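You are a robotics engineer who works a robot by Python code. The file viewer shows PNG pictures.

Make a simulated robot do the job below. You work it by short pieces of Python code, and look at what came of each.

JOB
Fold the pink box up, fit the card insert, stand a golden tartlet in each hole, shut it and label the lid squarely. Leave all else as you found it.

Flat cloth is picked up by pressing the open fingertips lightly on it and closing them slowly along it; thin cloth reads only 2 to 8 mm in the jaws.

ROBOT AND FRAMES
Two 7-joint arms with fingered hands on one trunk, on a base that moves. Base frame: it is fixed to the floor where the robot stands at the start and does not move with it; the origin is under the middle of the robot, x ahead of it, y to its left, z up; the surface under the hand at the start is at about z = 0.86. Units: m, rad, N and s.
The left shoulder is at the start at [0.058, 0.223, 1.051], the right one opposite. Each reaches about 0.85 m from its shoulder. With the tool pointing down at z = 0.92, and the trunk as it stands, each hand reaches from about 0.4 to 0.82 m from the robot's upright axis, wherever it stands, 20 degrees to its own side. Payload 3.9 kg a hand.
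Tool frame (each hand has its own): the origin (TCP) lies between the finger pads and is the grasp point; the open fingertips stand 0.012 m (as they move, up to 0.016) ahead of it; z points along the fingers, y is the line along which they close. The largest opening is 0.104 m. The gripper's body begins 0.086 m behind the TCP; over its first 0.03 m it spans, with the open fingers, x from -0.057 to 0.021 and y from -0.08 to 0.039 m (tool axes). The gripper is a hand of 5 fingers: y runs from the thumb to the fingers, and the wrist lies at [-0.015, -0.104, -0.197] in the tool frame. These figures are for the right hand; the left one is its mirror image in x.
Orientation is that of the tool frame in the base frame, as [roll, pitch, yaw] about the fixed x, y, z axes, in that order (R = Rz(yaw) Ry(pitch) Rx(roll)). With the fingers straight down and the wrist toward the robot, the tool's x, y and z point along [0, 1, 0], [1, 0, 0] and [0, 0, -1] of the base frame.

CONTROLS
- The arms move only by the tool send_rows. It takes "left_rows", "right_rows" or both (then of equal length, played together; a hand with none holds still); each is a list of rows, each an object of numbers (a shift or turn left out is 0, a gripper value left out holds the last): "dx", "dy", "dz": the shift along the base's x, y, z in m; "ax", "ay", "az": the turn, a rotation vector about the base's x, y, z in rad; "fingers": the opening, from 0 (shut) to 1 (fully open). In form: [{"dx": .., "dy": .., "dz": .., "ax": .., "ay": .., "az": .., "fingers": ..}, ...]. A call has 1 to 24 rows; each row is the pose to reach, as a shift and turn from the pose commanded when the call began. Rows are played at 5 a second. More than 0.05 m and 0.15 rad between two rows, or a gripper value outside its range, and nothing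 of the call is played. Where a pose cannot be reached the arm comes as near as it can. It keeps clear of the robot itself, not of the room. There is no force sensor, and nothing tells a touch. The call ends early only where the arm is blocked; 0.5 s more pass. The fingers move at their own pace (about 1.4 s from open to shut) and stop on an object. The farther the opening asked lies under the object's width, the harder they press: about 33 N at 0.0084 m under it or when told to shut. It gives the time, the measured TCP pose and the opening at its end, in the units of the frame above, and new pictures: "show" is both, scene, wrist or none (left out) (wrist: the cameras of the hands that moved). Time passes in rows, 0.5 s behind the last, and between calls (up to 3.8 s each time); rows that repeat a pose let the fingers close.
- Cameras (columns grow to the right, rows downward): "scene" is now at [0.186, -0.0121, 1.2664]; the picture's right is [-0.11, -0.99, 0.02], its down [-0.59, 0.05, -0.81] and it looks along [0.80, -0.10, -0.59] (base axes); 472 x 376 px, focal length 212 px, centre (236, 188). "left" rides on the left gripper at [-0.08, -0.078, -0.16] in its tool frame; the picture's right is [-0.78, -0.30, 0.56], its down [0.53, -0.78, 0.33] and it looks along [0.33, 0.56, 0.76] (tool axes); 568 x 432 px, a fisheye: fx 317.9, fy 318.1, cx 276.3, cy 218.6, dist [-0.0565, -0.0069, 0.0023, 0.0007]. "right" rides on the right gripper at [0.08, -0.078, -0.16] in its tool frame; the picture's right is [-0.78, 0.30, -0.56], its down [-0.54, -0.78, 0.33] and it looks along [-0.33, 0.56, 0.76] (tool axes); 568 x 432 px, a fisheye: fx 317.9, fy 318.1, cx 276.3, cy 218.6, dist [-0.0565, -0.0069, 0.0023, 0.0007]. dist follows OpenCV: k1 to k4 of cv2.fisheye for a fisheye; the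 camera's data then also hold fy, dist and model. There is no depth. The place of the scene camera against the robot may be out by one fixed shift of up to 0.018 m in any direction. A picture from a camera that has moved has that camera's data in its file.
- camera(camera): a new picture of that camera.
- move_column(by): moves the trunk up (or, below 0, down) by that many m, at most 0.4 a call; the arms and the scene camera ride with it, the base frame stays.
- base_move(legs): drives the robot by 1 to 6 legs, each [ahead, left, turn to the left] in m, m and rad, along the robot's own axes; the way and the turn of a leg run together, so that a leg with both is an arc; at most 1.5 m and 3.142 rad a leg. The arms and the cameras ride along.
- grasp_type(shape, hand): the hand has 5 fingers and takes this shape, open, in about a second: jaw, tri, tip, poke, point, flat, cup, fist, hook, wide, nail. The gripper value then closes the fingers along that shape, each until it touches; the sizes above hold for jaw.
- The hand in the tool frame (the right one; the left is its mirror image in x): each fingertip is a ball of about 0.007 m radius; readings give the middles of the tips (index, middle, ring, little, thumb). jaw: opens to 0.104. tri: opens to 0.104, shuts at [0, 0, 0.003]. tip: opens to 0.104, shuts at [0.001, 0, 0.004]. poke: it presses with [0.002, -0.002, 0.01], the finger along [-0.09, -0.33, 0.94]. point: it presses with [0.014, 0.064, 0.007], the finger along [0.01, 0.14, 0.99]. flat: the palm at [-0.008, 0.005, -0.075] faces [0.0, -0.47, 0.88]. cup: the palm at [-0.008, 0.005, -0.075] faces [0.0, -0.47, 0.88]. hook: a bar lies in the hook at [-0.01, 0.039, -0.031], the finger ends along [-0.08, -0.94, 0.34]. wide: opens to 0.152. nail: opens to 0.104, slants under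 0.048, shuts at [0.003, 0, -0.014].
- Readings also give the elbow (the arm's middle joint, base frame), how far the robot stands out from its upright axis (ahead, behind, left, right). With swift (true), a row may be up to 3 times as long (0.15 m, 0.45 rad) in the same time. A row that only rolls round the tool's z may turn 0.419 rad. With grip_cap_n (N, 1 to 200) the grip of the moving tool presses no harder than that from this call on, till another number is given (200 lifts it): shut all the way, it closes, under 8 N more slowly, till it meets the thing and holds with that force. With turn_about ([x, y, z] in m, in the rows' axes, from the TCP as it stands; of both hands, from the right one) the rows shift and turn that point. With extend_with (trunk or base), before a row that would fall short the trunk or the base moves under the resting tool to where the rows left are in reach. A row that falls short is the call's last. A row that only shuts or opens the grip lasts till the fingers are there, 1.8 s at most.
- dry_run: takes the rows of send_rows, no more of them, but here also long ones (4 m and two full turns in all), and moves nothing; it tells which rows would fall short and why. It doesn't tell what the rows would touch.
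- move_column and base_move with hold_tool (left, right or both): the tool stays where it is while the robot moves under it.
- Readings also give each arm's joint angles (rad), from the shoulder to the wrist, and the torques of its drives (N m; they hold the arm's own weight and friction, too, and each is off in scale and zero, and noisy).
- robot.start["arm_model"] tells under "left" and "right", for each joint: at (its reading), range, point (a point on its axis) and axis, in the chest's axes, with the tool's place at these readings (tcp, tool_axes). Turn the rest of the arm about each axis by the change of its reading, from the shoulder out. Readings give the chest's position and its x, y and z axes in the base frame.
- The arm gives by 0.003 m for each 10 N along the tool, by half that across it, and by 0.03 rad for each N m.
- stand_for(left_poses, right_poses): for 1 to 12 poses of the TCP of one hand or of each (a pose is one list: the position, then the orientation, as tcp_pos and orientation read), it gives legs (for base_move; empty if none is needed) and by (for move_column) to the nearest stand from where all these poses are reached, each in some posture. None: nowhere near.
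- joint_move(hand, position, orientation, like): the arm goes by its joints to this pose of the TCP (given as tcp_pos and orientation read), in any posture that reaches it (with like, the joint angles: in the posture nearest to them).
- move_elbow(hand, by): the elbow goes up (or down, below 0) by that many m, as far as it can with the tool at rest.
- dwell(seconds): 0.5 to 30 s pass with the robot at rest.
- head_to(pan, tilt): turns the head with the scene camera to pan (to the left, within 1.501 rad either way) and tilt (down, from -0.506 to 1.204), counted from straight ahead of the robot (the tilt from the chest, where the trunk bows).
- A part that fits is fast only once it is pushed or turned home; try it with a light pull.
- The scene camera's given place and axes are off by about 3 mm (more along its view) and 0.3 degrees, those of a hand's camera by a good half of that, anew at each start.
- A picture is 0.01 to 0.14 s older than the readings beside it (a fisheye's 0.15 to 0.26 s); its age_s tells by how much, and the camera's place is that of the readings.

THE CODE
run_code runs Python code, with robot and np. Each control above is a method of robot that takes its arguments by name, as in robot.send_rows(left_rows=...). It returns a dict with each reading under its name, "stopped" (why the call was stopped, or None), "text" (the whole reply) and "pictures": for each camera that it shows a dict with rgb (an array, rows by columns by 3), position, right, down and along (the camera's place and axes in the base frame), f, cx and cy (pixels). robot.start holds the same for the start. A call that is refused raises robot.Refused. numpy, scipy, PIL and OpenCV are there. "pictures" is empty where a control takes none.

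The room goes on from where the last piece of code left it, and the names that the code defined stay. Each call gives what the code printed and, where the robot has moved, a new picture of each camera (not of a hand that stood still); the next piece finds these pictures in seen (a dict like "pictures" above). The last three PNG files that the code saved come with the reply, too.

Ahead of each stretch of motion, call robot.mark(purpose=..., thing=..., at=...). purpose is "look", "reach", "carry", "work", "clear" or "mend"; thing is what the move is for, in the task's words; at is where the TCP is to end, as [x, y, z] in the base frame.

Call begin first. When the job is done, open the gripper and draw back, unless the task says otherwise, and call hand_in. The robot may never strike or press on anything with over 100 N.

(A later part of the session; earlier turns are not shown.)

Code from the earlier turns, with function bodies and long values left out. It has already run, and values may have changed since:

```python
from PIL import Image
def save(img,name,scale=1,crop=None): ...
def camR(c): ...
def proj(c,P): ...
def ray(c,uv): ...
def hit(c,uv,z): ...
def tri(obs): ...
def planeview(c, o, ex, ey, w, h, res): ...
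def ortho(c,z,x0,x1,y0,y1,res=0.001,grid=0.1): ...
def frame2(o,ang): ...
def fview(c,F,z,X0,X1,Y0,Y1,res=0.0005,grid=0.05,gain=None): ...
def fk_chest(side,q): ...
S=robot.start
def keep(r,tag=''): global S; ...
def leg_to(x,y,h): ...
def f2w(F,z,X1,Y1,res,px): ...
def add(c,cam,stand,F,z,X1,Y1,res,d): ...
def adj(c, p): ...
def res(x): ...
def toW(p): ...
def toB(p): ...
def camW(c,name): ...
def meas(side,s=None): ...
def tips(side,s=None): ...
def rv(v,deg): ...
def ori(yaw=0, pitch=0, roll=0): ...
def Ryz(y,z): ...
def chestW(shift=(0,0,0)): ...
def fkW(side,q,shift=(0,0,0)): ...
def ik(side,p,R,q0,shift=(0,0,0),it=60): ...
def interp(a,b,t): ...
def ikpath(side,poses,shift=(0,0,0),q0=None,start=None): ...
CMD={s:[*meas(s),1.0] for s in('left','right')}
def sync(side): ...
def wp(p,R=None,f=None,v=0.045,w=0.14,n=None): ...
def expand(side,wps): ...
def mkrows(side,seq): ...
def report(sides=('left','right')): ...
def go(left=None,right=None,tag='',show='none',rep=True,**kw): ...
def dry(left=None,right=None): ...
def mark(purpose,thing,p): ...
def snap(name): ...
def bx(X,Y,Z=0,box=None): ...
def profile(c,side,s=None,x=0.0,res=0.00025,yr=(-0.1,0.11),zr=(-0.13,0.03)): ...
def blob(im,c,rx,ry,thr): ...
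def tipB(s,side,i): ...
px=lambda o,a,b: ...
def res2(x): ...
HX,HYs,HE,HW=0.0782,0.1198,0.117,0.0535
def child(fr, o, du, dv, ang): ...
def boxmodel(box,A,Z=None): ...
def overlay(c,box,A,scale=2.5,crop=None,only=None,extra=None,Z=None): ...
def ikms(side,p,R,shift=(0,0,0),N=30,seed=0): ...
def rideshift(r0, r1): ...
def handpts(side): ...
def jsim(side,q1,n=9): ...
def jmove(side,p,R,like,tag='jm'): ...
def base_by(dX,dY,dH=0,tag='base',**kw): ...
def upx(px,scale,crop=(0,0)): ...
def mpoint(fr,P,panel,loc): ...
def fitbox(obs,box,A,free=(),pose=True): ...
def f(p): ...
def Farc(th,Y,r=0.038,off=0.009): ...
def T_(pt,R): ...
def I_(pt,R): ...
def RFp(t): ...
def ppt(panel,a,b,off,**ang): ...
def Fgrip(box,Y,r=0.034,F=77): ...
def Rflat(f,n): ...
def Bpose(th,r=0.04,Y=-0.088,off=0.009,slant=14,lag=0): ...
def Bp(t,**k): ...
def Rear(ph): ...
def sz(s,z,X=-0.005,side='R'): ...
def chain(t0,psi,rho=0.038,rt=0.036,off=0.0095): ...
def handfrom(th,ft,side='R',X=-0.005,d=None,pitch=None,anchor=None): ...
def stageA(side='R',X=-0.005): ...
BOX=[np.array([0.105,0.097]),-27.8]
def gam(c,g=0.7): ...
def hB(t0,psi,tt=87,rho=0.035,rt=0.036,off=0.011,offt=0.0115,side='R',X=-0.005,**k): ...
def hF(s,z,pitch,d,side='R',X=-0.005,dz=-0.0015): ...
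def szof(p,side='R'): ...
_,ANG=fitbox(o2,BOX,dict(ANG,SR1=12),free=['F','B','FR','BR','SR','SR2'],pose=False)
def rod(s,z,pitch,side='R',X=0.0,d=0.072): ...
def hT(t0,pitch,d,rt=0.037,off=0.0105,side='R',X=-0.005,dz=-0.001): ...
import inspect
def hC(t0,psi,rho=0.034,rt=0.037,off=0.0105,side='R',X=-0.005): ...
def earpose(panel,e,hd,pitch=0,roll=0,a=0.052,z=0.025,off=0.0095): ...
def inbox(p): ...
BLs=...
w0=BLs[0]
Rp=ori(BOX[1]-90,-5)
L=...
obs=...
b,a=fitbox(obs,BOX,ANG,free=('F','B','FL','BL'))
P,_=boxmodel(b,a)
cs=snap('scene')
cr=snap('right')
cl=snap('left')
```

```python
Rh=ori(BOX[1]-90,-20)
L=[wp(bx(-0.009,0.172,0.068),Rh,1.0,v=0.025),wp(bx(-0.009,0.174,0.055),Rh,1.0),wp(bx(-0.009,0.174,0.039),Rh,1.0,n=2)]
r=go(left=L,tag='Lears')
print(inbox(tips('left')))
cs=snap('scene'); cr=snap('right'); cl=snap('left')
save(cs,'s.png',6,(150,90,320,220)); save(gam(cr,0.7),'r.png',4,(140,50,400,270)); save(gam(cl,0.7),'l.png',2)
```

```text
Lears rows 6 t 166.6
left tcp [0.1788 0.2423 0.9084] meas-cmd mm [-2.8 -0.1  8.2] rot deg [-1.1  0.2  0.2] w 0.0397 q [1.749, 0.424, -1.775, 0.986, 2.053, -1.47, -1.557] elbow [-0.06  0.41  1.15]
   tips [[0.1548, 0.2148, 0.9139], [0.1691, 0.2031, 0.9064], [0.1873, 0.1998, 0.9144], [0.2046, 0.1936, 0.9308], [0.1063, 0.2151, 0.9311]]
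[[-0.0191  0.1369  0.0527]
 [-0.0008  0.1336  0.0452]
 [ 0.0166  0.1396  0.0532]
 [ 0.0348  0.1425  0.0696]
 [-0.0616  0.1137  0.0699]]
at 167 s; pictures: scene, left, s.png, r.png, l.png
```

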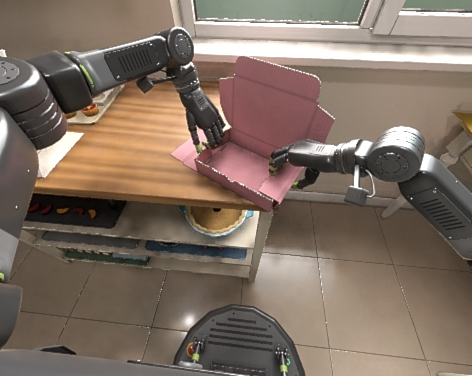

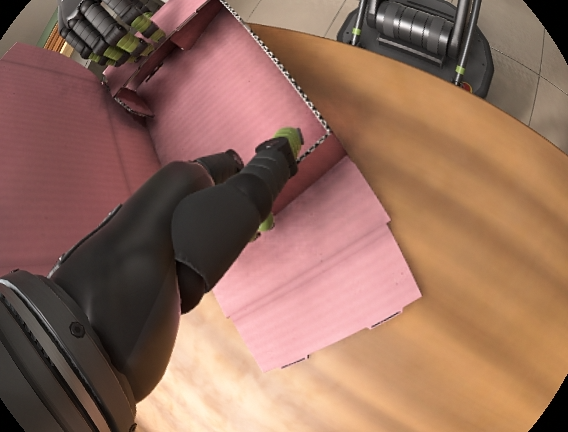

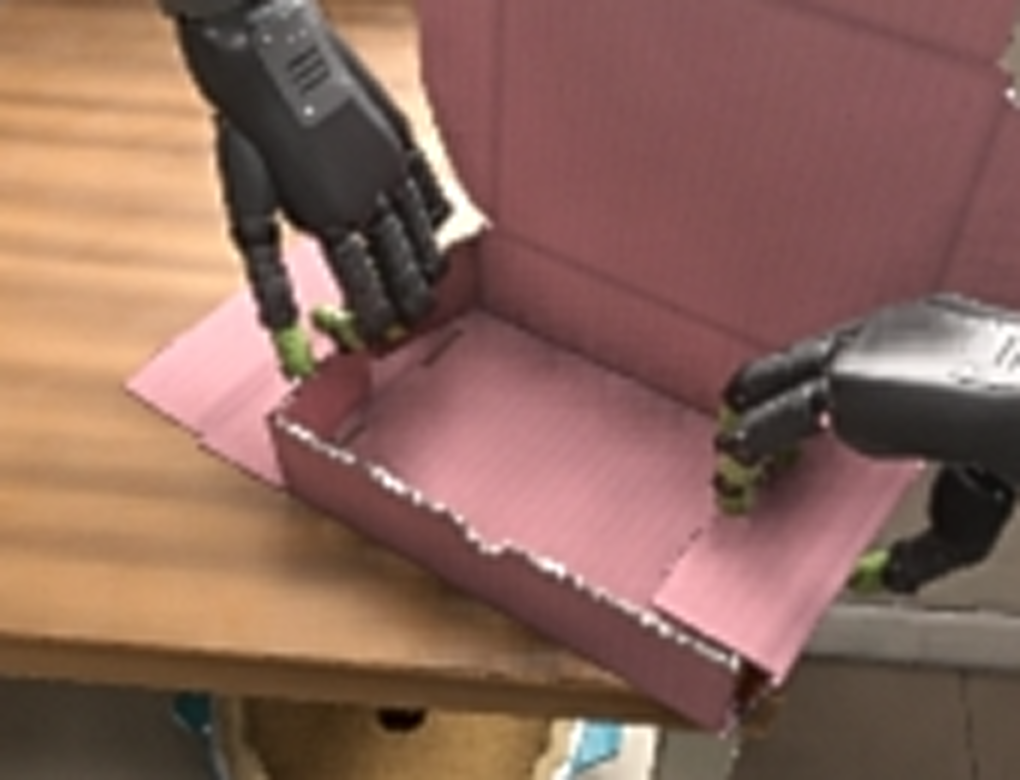

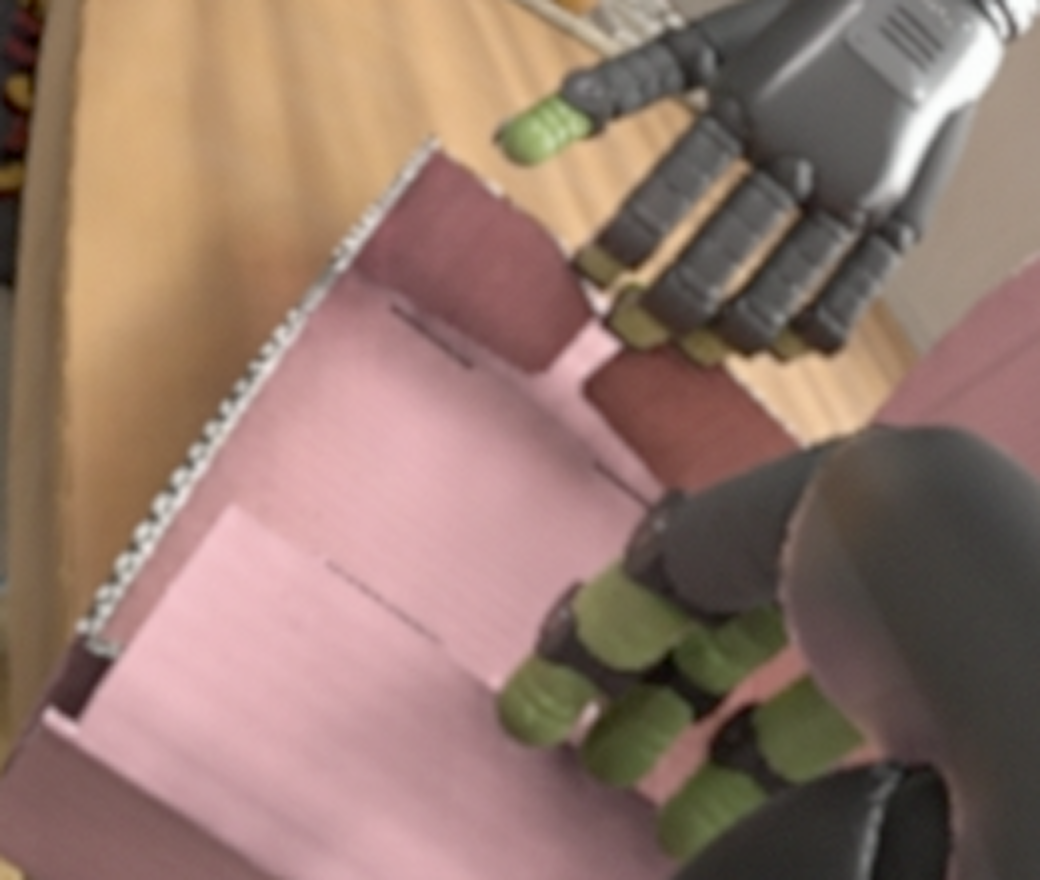

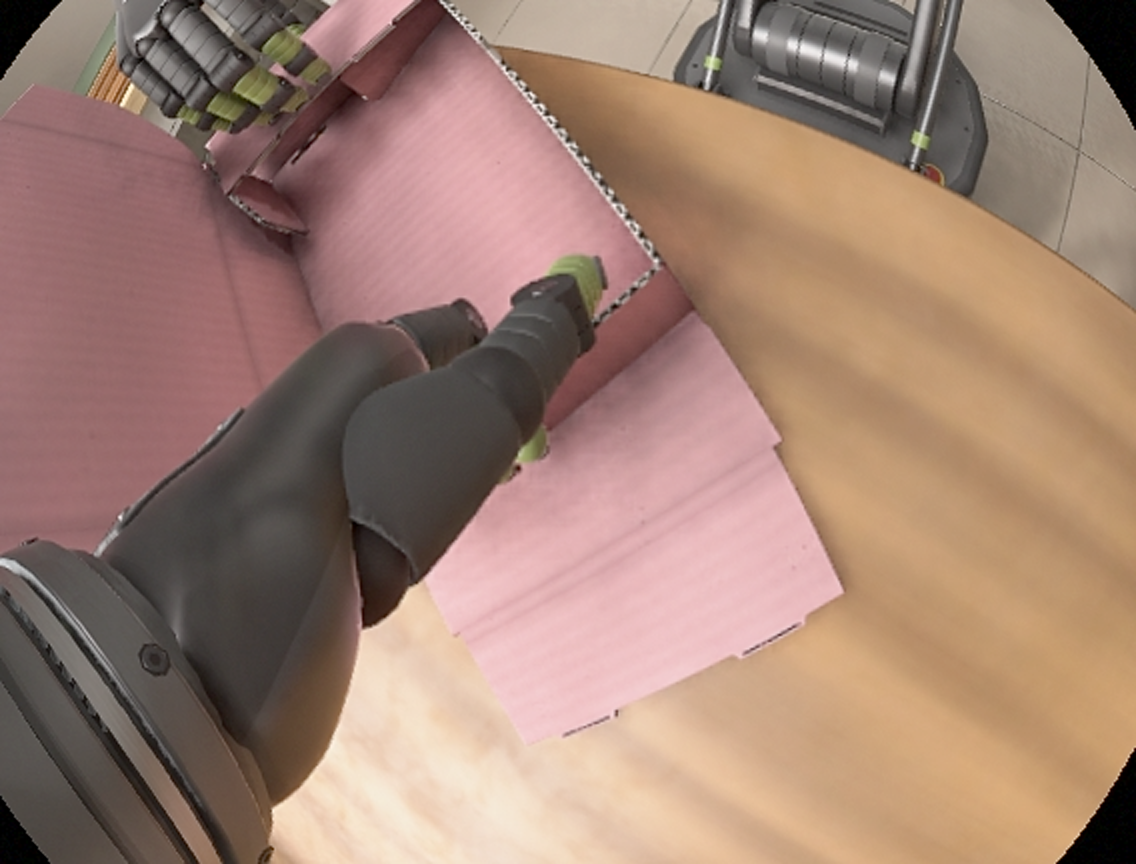

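```python
pl,Rl,fl=CMD['left']
d0=CMD['right'][2]*0.105+0.0135; print(d0)
w1=hT(76,34,d0); w2=hT(84,36,d0)
mark('work','right side wall of the pink box',w2['p'])
r=go(left=[wp(pl+[0,0,-0.005],Rl,fl)],right=[wp(*CMD['right']),dict(w1,n=3),dict(w2,n=2)],tag='ease')
print(szof(tips('right')))
cs=snap('scene'); cr=snap('right'); cl=snap('left')
save(cs,'s.png',6,(150,90,320,220)); save(gam(cr,0.7),'r.png',2); save(gam(cl,0.6),'l.png',5,(50,0,260,140))
```

```text
0.0549271457742942
ease rows 6 t 168.4
left tcp [0.1803 0.2416 0.905 ] meas-cmd mm [-1.3 -0.8  9.8] rot deg [-1.6 -0.   0.5] w 0.0398 q [1.74, 0.431, -1.768, 0.986, 2.051, -1.459, -1.56] elbow [-0.06  0.41  1.15]
   tips [[0.1561, 0.2134, 0.9096], [0.1708, 0.2023, 0.9033], [0.189, 0.1993, 0.9115], [0.2063, 0.1933, 0.9279], [0.1078, 0.2142, 0.9276]]
right tcp [ 0.0435 -0.013   0.9166] meas-cmd mm [-1.9 -1.6  0.7] rot deg [-0.8  0.5  0.2] w 0.0462 q [0.553, 0.843, -0.578, 2.105, 1.401, -0.686, -0.382] elbow [-0.25 -0.39  0.93]
   tips [[0.0524, 0.0152, 0.9317], [0.0674, 0.0093, 0.9317], [0.0788, -0.0072, 0.9315], [0.0885, -0.0183, 0.9426], [0.0329, -0.0318, 0.8974]]
[[-0.0117  0.0325  0.0705]
 [ 0.0042  0.0346  0.0705]
 [ 0.0222  0.0258  0.0703]
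 [ 0.036   0.0207  0.0814]
 [-0.0061 -0.0181  0.0362]]
at 168 s; pictures: scene, right, s.png, r.png, l.png
```

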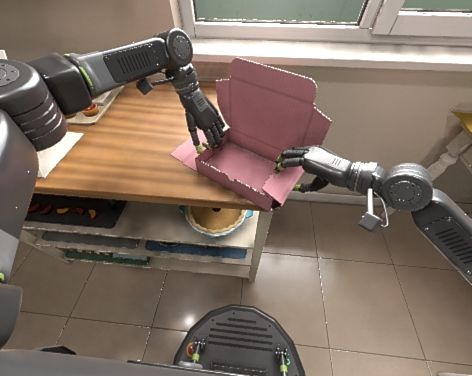

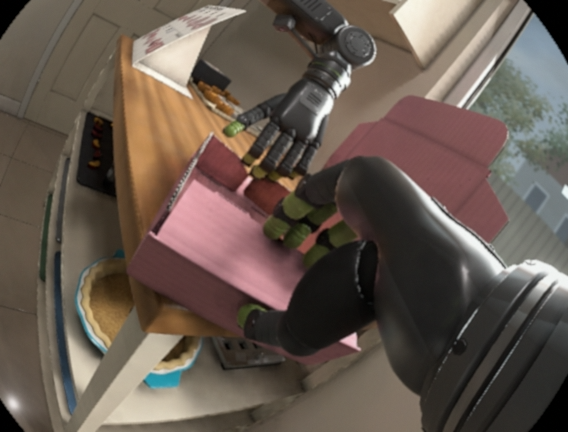

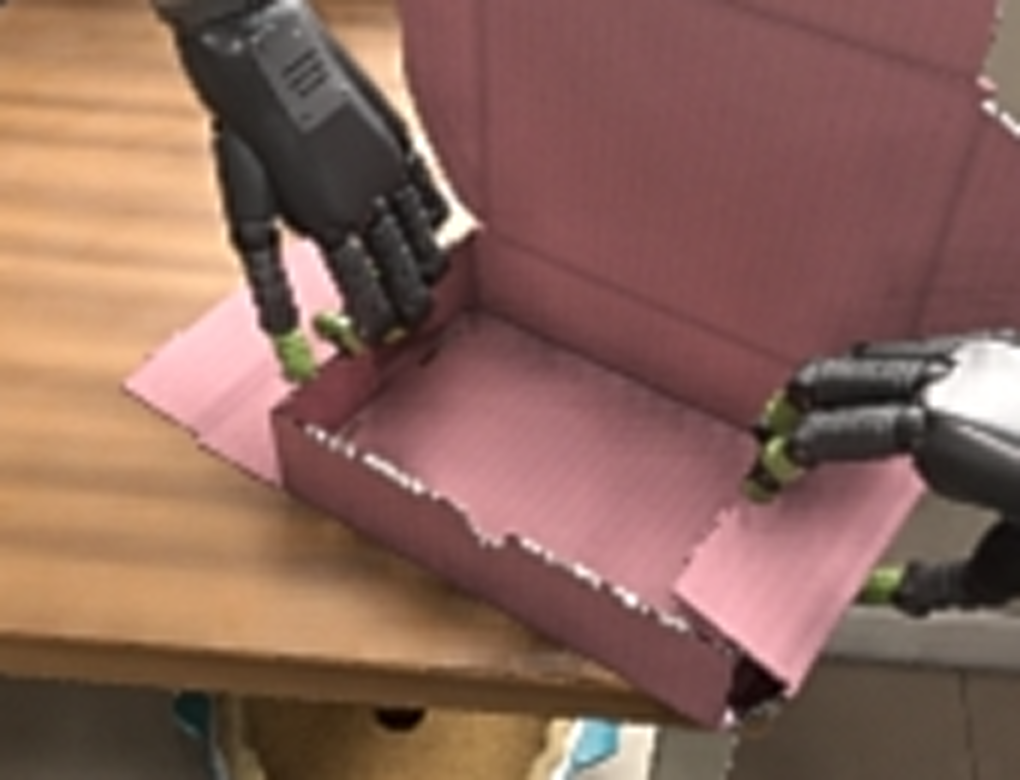

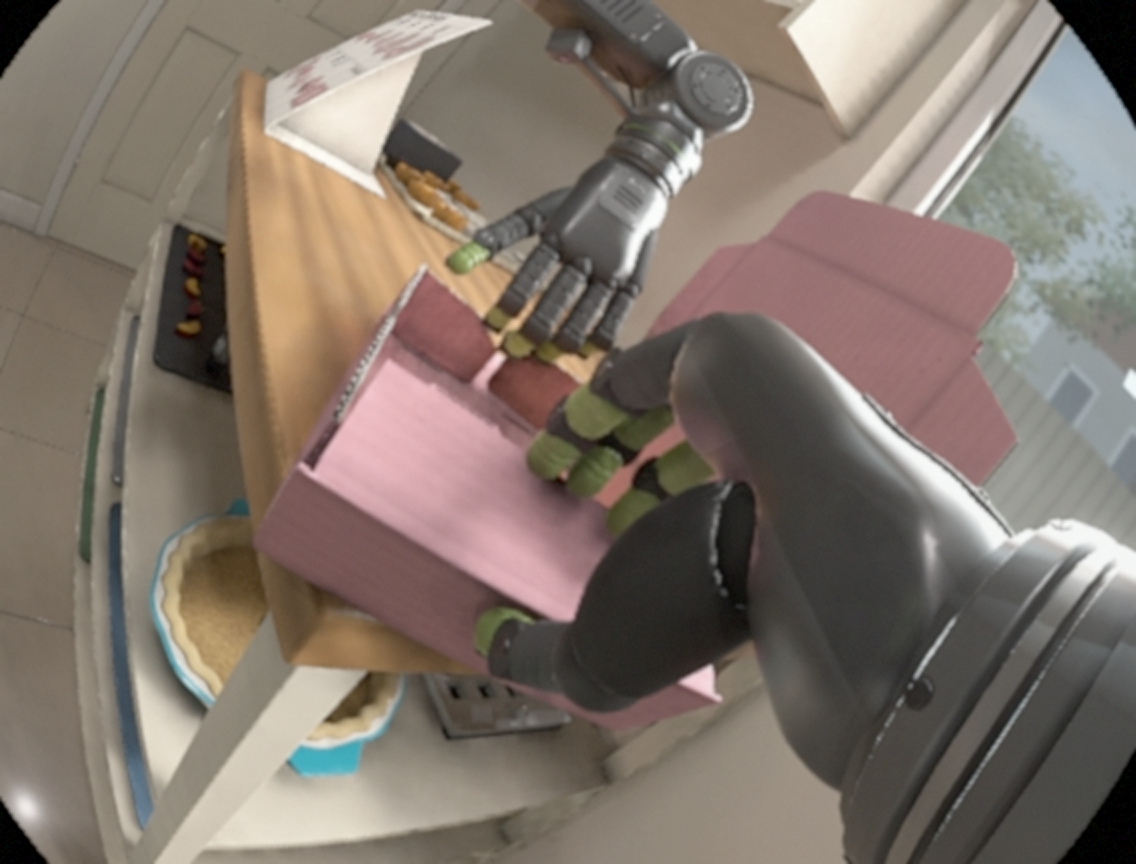

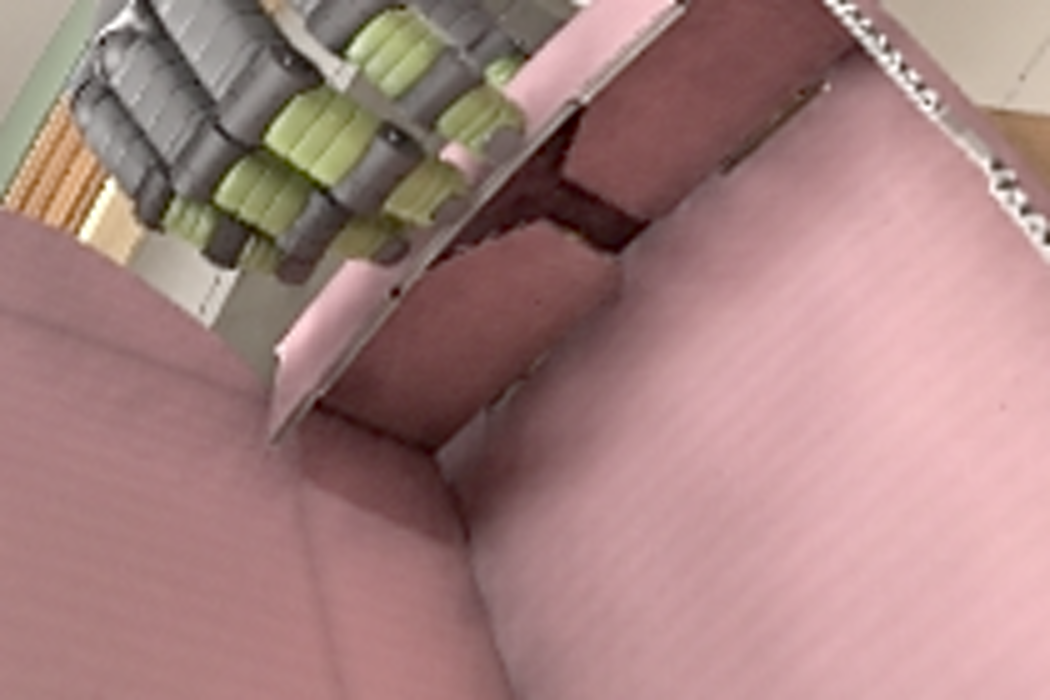

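```python
c5=(50,0)
obs=[(cl,'slot3',None,upx((775,128),5,c5)),(cl,'slot1',None,upx((520,382),5,c5)),(cl,'BR',3,upx((545,222),5,c5)),(cl,'BR',2,upx((618,258),5,c5)),(cl,'FR',3,upx((565,175),5,c5)),(cl,'FR',2,upx((648,222),5,c5)),(cl,'SR2',10,upx((272,442),5,c5)),(cl,'SR2',1,upx((684,3),5,c5)),(cl,'base',(HX,-HE),upx((437,452),5,c5)),
(cs,'F',(HW,HE),upx((275,415),6,(150,90))),(cs,'F',(0,HE),upx((287,488),6,(150,90))),(cs,'B',(HW,HE),upx((475,228),6,(150,90))),(cs,'SL2',1,upx((124,386),6,(150,90))),(cs,'SR2',1,upx((675,588),6,(150,90))),(cs,'F',(HW,-HE),upx((735,655),6,(150,90))),
(cr,'SR',(0.0543,-0.079),upx((300,464),2)),(cr,'SR',(0,-0.079),upx((256,540),2)),(cr,'SR',(0.0543,0.079),upx((718,698),2)),(cr,'SR2',1,upx((391,359),2)),(cr,'F',(HW,HE),upx((423,268),2)),(cr,'L',(0.152,-0.1082),upx((978,345),2))]
b,a=fitbox(obs,BOX,ANG,free=('F','B','BR','FR','SR','SR1','L'))
Image.fromarray(overlay(gam(cl,0.6),b,a,4,(30,0,350,200))).save('o.png'); Image.fromarray(overlay(gam(cr,0.7),b,a,2.5)).save('o2.png')
```

```text
fit [array([0.1065, 0.0871]), np.float64(-28.662808632176034)] {'F': 93.1, 'B': 90.4, 'BR': 98.5, 'FR': 89.1, 'SR': 64.7, 'SR1': 51.4, 'L': -3.0} res [ 1.3  3.6  2.   1.9  1.6  0.7  2.5 17.5  2.1  1.8  0.8  1.3  1.3  2.2  0.9  1.5  1.7  6.   1.   5.3  6.5]
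at 168 s; pictures: o.png, o2.png
```

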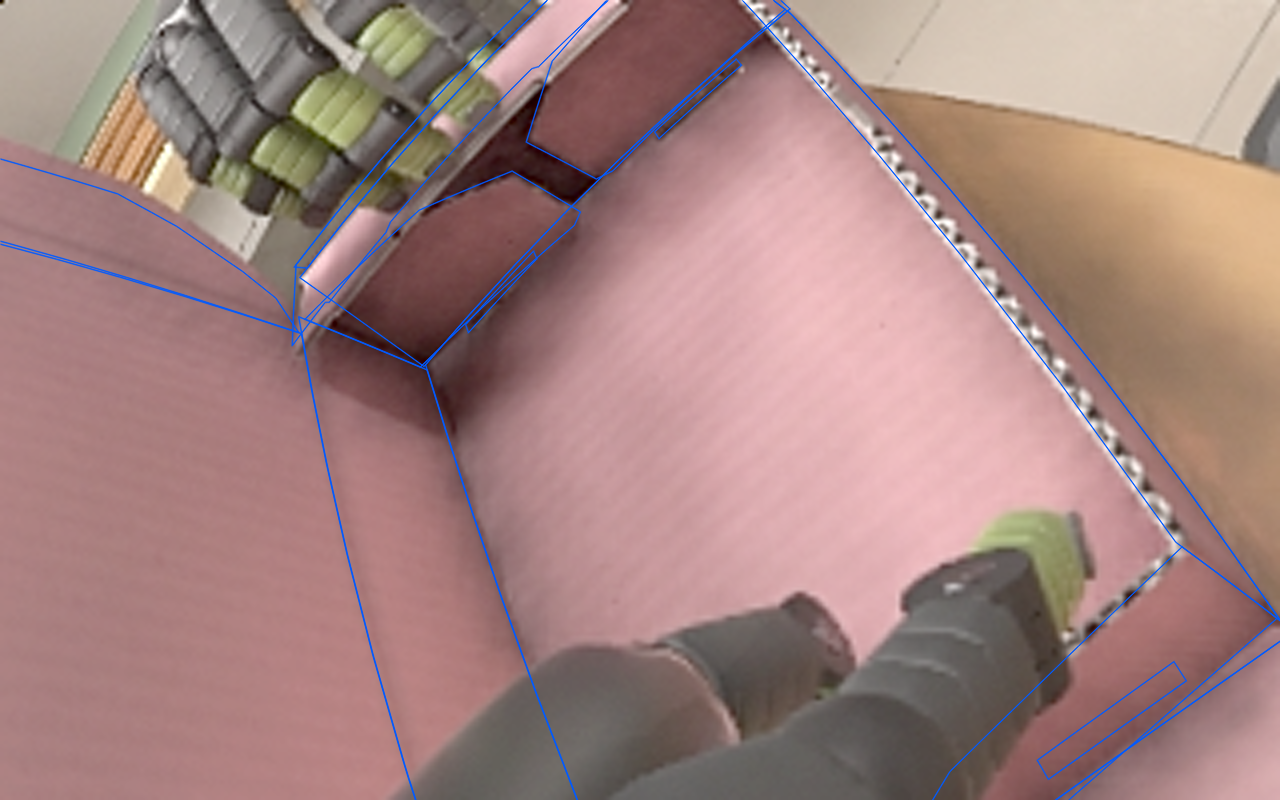

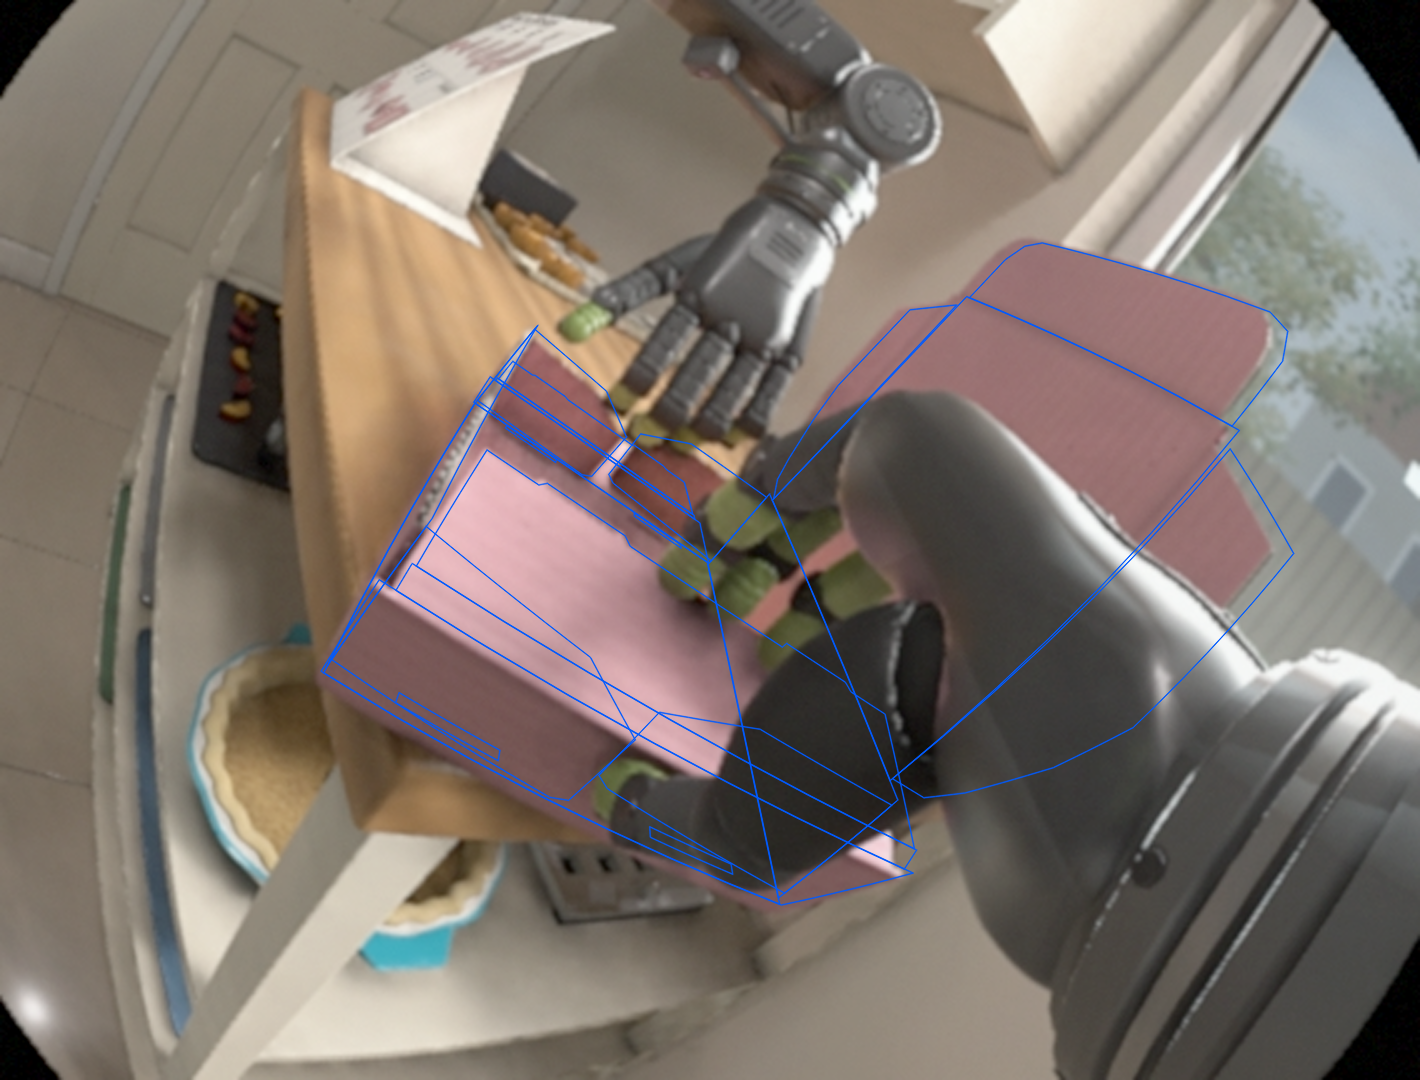

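```python
BOX[0],BOX[1]=b[0],float(b[1]); ANG.update({k:float(v) for k,v in a.items()})
def hC2(t0,psi,rho=0.033,rt=0.038,offt=0.005,offf=0.0075,side='R',X=-0.006):
    th=chain(t0,psi,rho=rho,rt=rt,off=offt)[0]; ft=chain(t0,psi,rho=rho,rt=rt,off=offf)[1]
    return handfrom(th+[0,-0.001],ft+[0,-0.001],side,X)
path=[dict(hC2(t,p),n=2) for t,p in ((86,98),(89,114),(89,130),(89,146))]
print([round(w['f'],3) for w in path])
r=go(right=path,tag='rollR2')
print(szof(tips('right')))
cs=snap('scene'); cr=snap('right'); cl=snap('left')
save(cs,'s.png',6,(150,90,320,220)); save(gam(cr,0.7),'r.png',2); save(gam(cl,0.6),'l.png',5,(50,0,260,140))
```

```text
[0.341, 0.304, 0.262, 0.215]
rollR2 rows 8 t 170.5
right tcp [0.0554 0.0018 0.917 ] meas-cmd mm [ 5.6  5.8 16.6] rot deg [ 3.  -3.2  0.4] w 0.0319 q [1.1, 0.576, -0.885, 1.929, 1.192, -1.445, 0.017] elbow [-0.12 -0.32  0.99]
   tips [[0.0618, 0.0246, 0.9127], [0.0783, 0.0209, 0.9124], [0.0898, 0.0066, 0.9161], [0.104, 0.0015, 0.9292], [0.0427, -0.0206, 0.9154]]
[[-0.0091  0.0435  0.0515]
 [ 0.007   0.0482  0.0512]
 [ 0.024   0.0412  0.0549]
 [ 0.0389  0.0435  0.068 ]
 [-0.0043 -0.0053  0.0542]]
at 171 s; pictures: scene, right, s.png, r.png, l.png
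```

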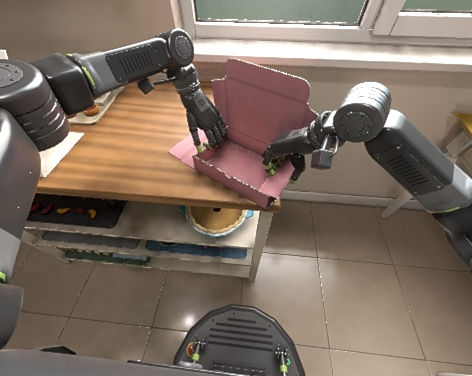

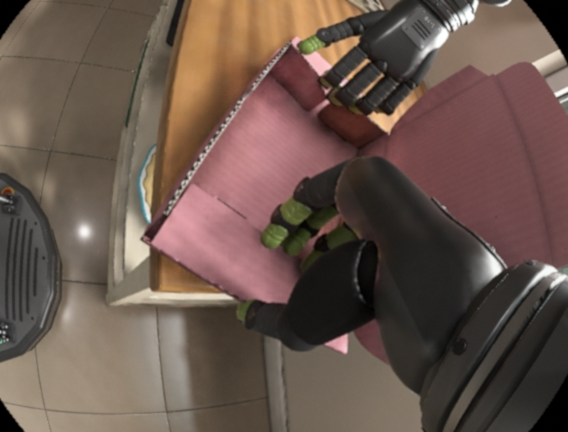

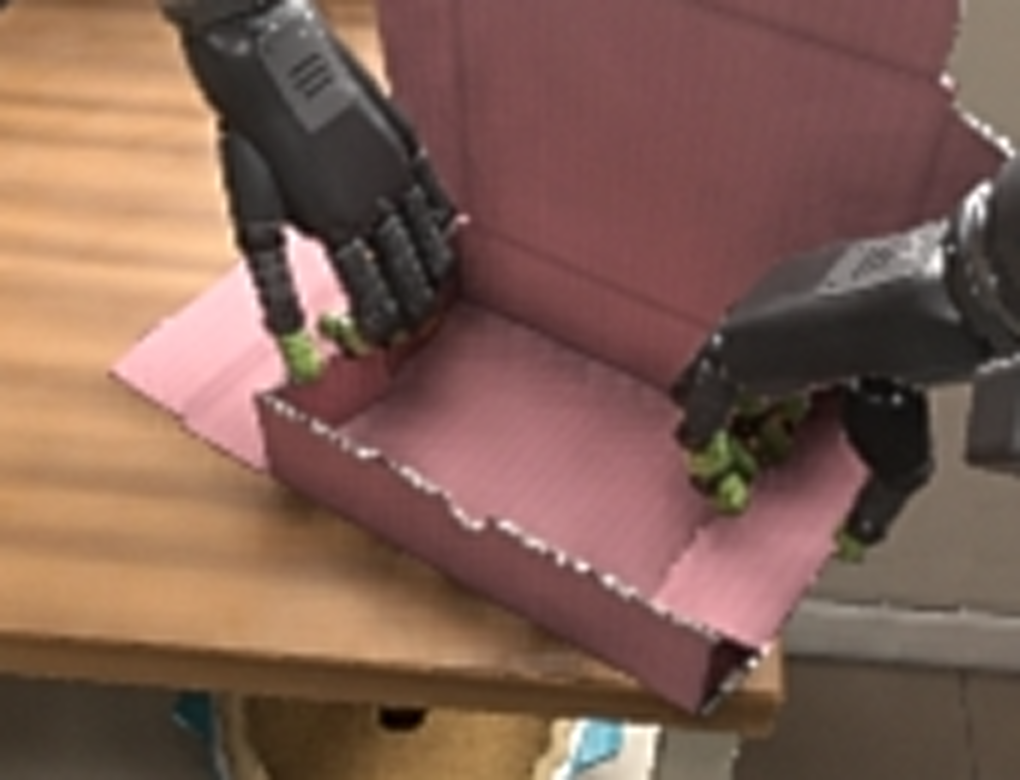

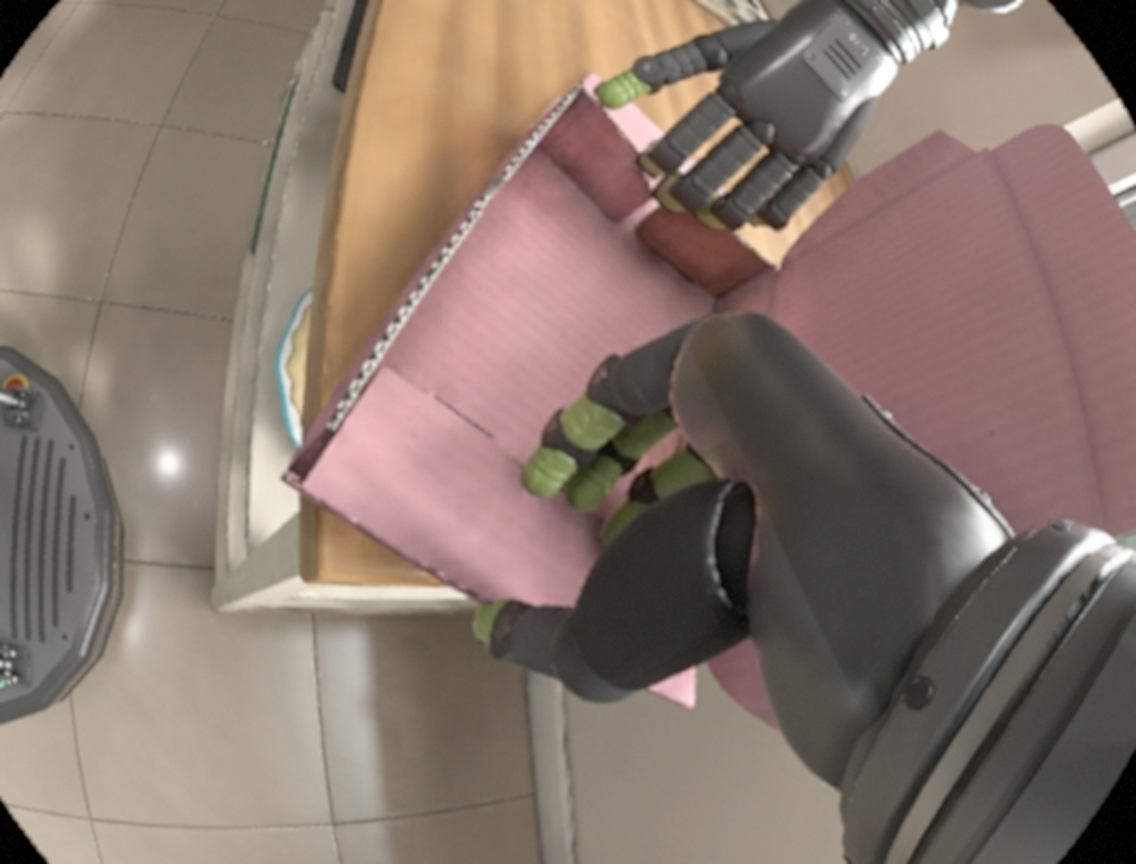

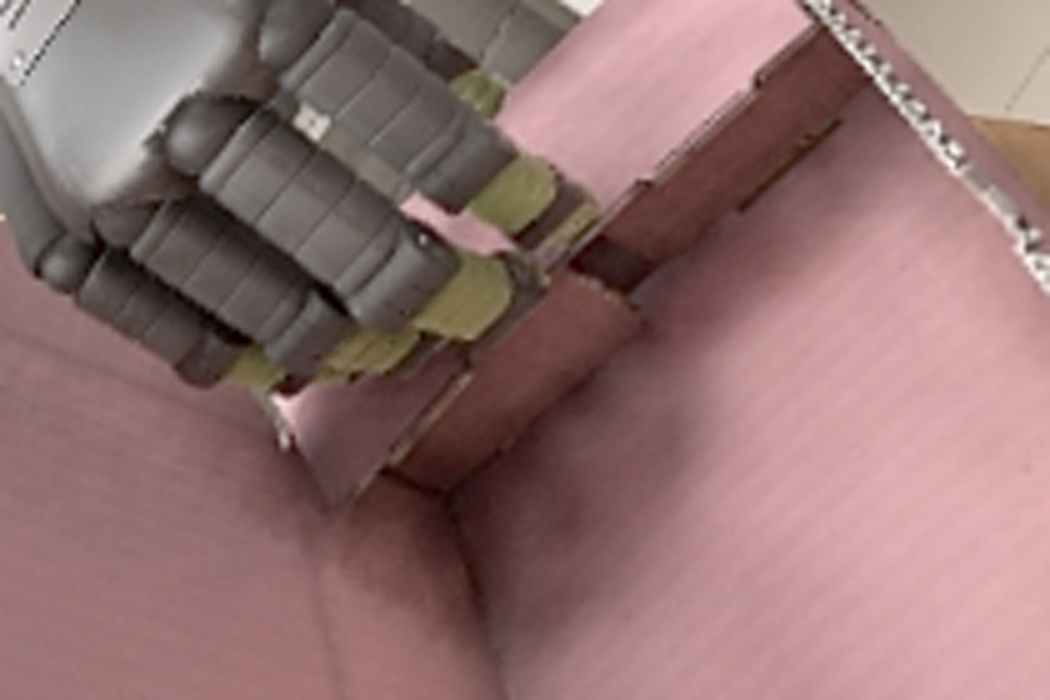

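```python
obs=[(cl,'slot3',None,upx((790,166),5,c5)),(cl,'BR',3,upx((572,266),5,c5)),(cl,'BR',2,upx((640,308),5,c5)),(cl,'FR',3,upx((600,236),5,c5)),(cl,'FR',2,upx((655,268),5,c5)),(cl,'SR2',10,upx((333,515),5,c5)),(cl,'base',(HX,-HE),upx((445,492),5,c5)),
(cs,'F',(HW,HE),upx((260,400),6,(150,90))),(cs,'F',(0,HE),upx((272,472),6,(150,90))),(cs,'B',(HW,HE),upx((462,218),6,(150,90))),(cs,'SL2',1,upx((110,374),6,(150,90))),(cs,'SR2',1,upx((655,600),6,(150,90))),(cs,'F',(HW,-HE),upx((720,638),6,(150,90))),(cs,'F',(0,-HE),upx((700,712),6,(150,90))),
(cr,'SR',(0.0543,-0.079),upx((285,478),2)),(cr,'SR',(0.0543,0.079),upx((694,707),2)),(cr,'SR2',1,upx((386,367),2)),(cr,'F',(HW,HE),upx((584,86),2)),(cr,'F',(HW,-HE),upx((330,428),2)),(cr,'B',(HW,HE),upx((779,267),2)),(cr,'B',(0,HE),upx((716,303),2)),(cr,'FL',2,upx((620,221),2)),(cr,'BL',2,upx((637,228),2))]
b,a=fitbox(obs,BOX,ANG,free=('F','B','BR','FR','SR','SR1','FL','BL'))
Image.fromarray(overlay(gam(cl,0.6),b,a,4,(30,0,350,200))).save('o.png'); Image.fromarray(overlay(gam(cr,0.7),b,a,2.5)).save('o2.png')
B0=list(BOX); BOX[0],BOX[1]=b[0],float(b[1]); ANG.update({k:float(v) for k,v in a.items()})
print(szof(tips('right'))); print(inbox(tips('left'))); report()
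```

```text
fit [array([0.1131, 0.0956]), np.float64(-29.309071061241198)] {'F': 93.4, 'B': 91.9, 'BR': 99.8, 'FR': 93.1, 'SR': 74.2, 'SR1': 67.3, 'FL': 96.1, 'BL': 95.3} res [1.3 3.1 1.4 5.8 2.  3.9 2.6 1.6 0.5 0.8 0.4 3.  0.4 0.6 0.4 3.1 5.3 2.7 2.5 1.3 0.6 0.9 1.8]
[[-0.01    0.0328  0.0515]
 [ 0.0062  0.0377  0.0512]
 [ 0.0232  0.0308  0.0549]
 [ 0.038   0.0333  0.068 ]
 [-0.0046 -0.0159  0.0542]]
[[-0.0223  0.121   0.0491]
 [-0.004   0.1184  0.0427]
 [ 0.0145  0.1224  0.0494]
 [ 0.0315  0.128   0.067 ]
 [-0.0646  0.0982  0.0675]]
left tcp [0.1772 0.2401 0.9055] meas-cmd mm [-4.4 -2.3 10.3] rot deg [-1.6  0.4  0.4] w 0.0401 q [1.738, 0.421, -1.768, 0.974, 2.058, -1.47, -1.562] elbow [-0.06  0.4   1.15]
   tips [[0.153, 0.212, 0.9103], [0.1676, 0.2008, 0.9039], [0.1857, 0.1952, 0.9106], [0.2033, 0.1917, 0.9282], [0.1049, 0.2128, 0.9287]]
right tcp [0.0554 0.0018 0.917 ] meas-cmd mm [ 5.6  5.8 16.6] rot deg [ 3.  -3.2  0.4] w 0.0319 q [1.1, 0.576, -0.885, 1.929, 1.192, -1.445, 0.017] elbow [-0.12 -0.32  0.99]
   tips [[0.0618, 0.0246, 0.9127], [0.0783, 0.0209, 0.9124], [0.0898, 0.0066, 0.9161], [0.104, 0.0015, 0.9292], [0.0427, -0.0206, 0.9154]]
at 171 s; pictures: o.png, o2.png
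```

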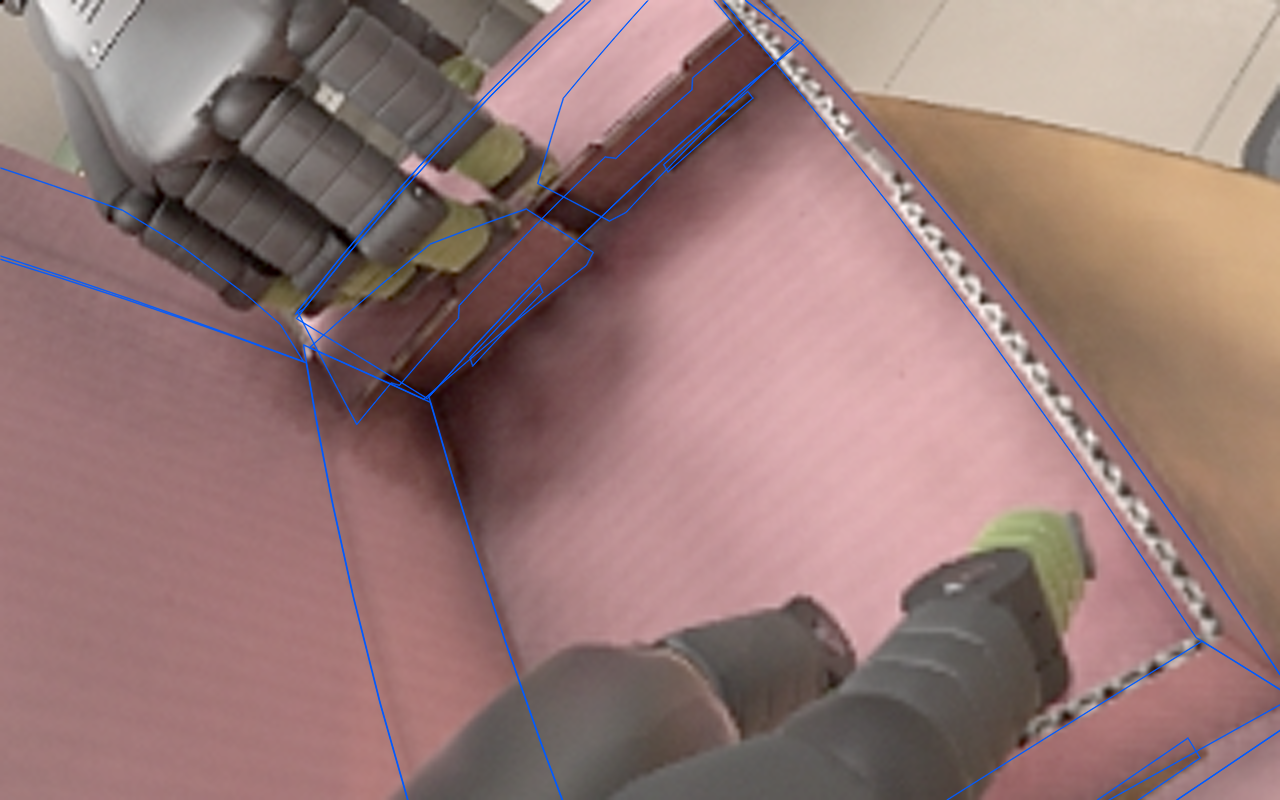

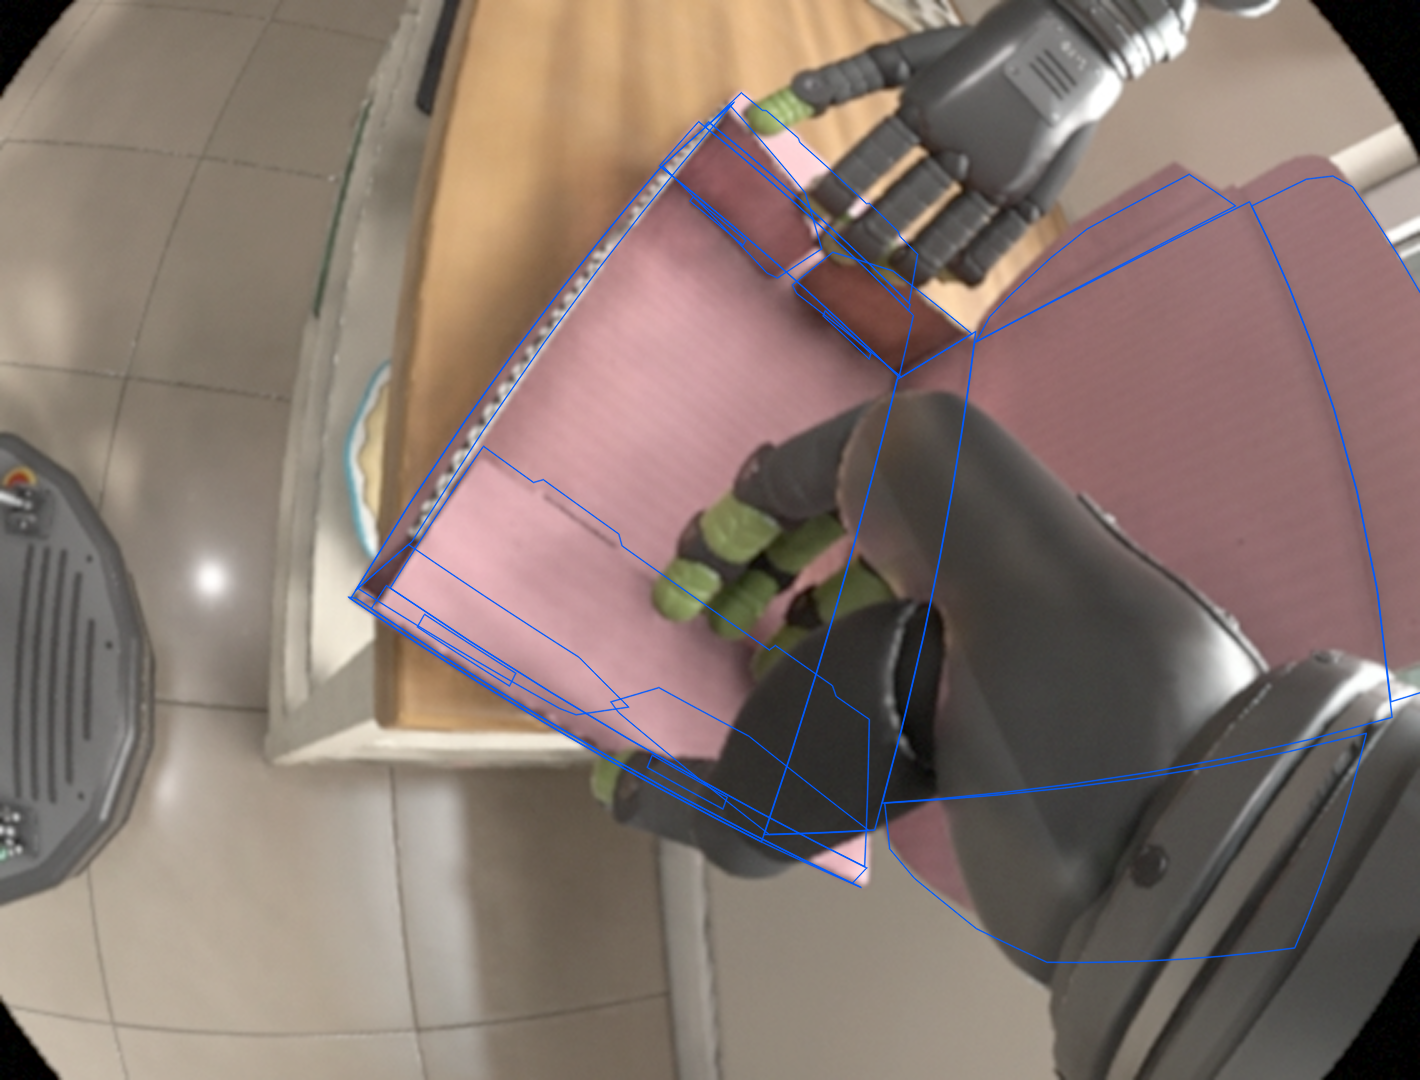

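```python
pl,Rl,fl=CMD['left']
def hTP(s,z,pitch,d,side='R',X=-0.006): return handfrom(np.array([s,z-0.001]),np.array([s,z+1]),side,X,d=d,pitch=pitch,anchor='t')
R1=[wp(*CMD['right']),dict(hTP(-0.014,0.044,18,0.046),n=3),dict(hTP(-0.003,0.044,16,0.046),n=3)]
r=go(left=[wp(pl+[0,0,-0.007],Rl,fl,n=2)],right=R1,tag='wallup')
print(szof(tips('right')))
cs=snap('scene'); cr=snap('right'); cl=snap('left')
Image.fromarray(overlay(cs,BOX,dict(ANG,SR=90,SR1=55,SR2=55),6,(150,90,320,220),only=['base','F','SR','SR2','SL2'])).save('s.png'); save(gam(cr,0.7),'r.png',2); save(gam(cl,0.6),'l.png',5,(50,0,260,140))
```

```text
wallup rows 8 t 172.6
left tcp [0.1808 0.2374 0.9036] meas-cmd mm [-0.8 -4.9 15.4] rot deg [-2.4  0.2  0.2] w 0.0397 q [1.73, 0.428, -1.759, 0.976, 2.056, -1.459, -1.573] elbow [-0.06  0.41  1.15]
   tips [[0.1564, 0.2095, 0.9086], [0.1711, 0.1981, 0.9024], [0.1883, 0.1948, 0.9105], [0.2066, 0.1892, 0.927], [0.1083, 0.2108, 0.9268]]
right tcp [0.0563 0.0066 0.9141] meas-cmd mm [-1.8 -3.2  0.2] rot deg [-0.1  0.2 -0. ] w 0.0305 q [0.869, 0.693, -0.749, 2.037, 1.185, -1.103, -0.065] elbow [-0.17 -0.36  0.95]
   tips [[0.0624, 0.0277, 0.9159], [0.0781, 0.0226, 0.9168], [0.0905, 0.0104, 0.9191], [0.1028, 0.0012, 0.9318], [0.0462, -0.0111, 0.9045]]
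[[-0.011   0.0358  0.0547]
 [ 0.0052  0.0391  0.0556]
 [ 0.022   0.0344  0.0579]
 [ 0.0372  0.0325  0.0706]
 [-0.0061 -0.006   0.0433]]
at 173 s; pictures: scene, right, s.png, r.png, l.png
```

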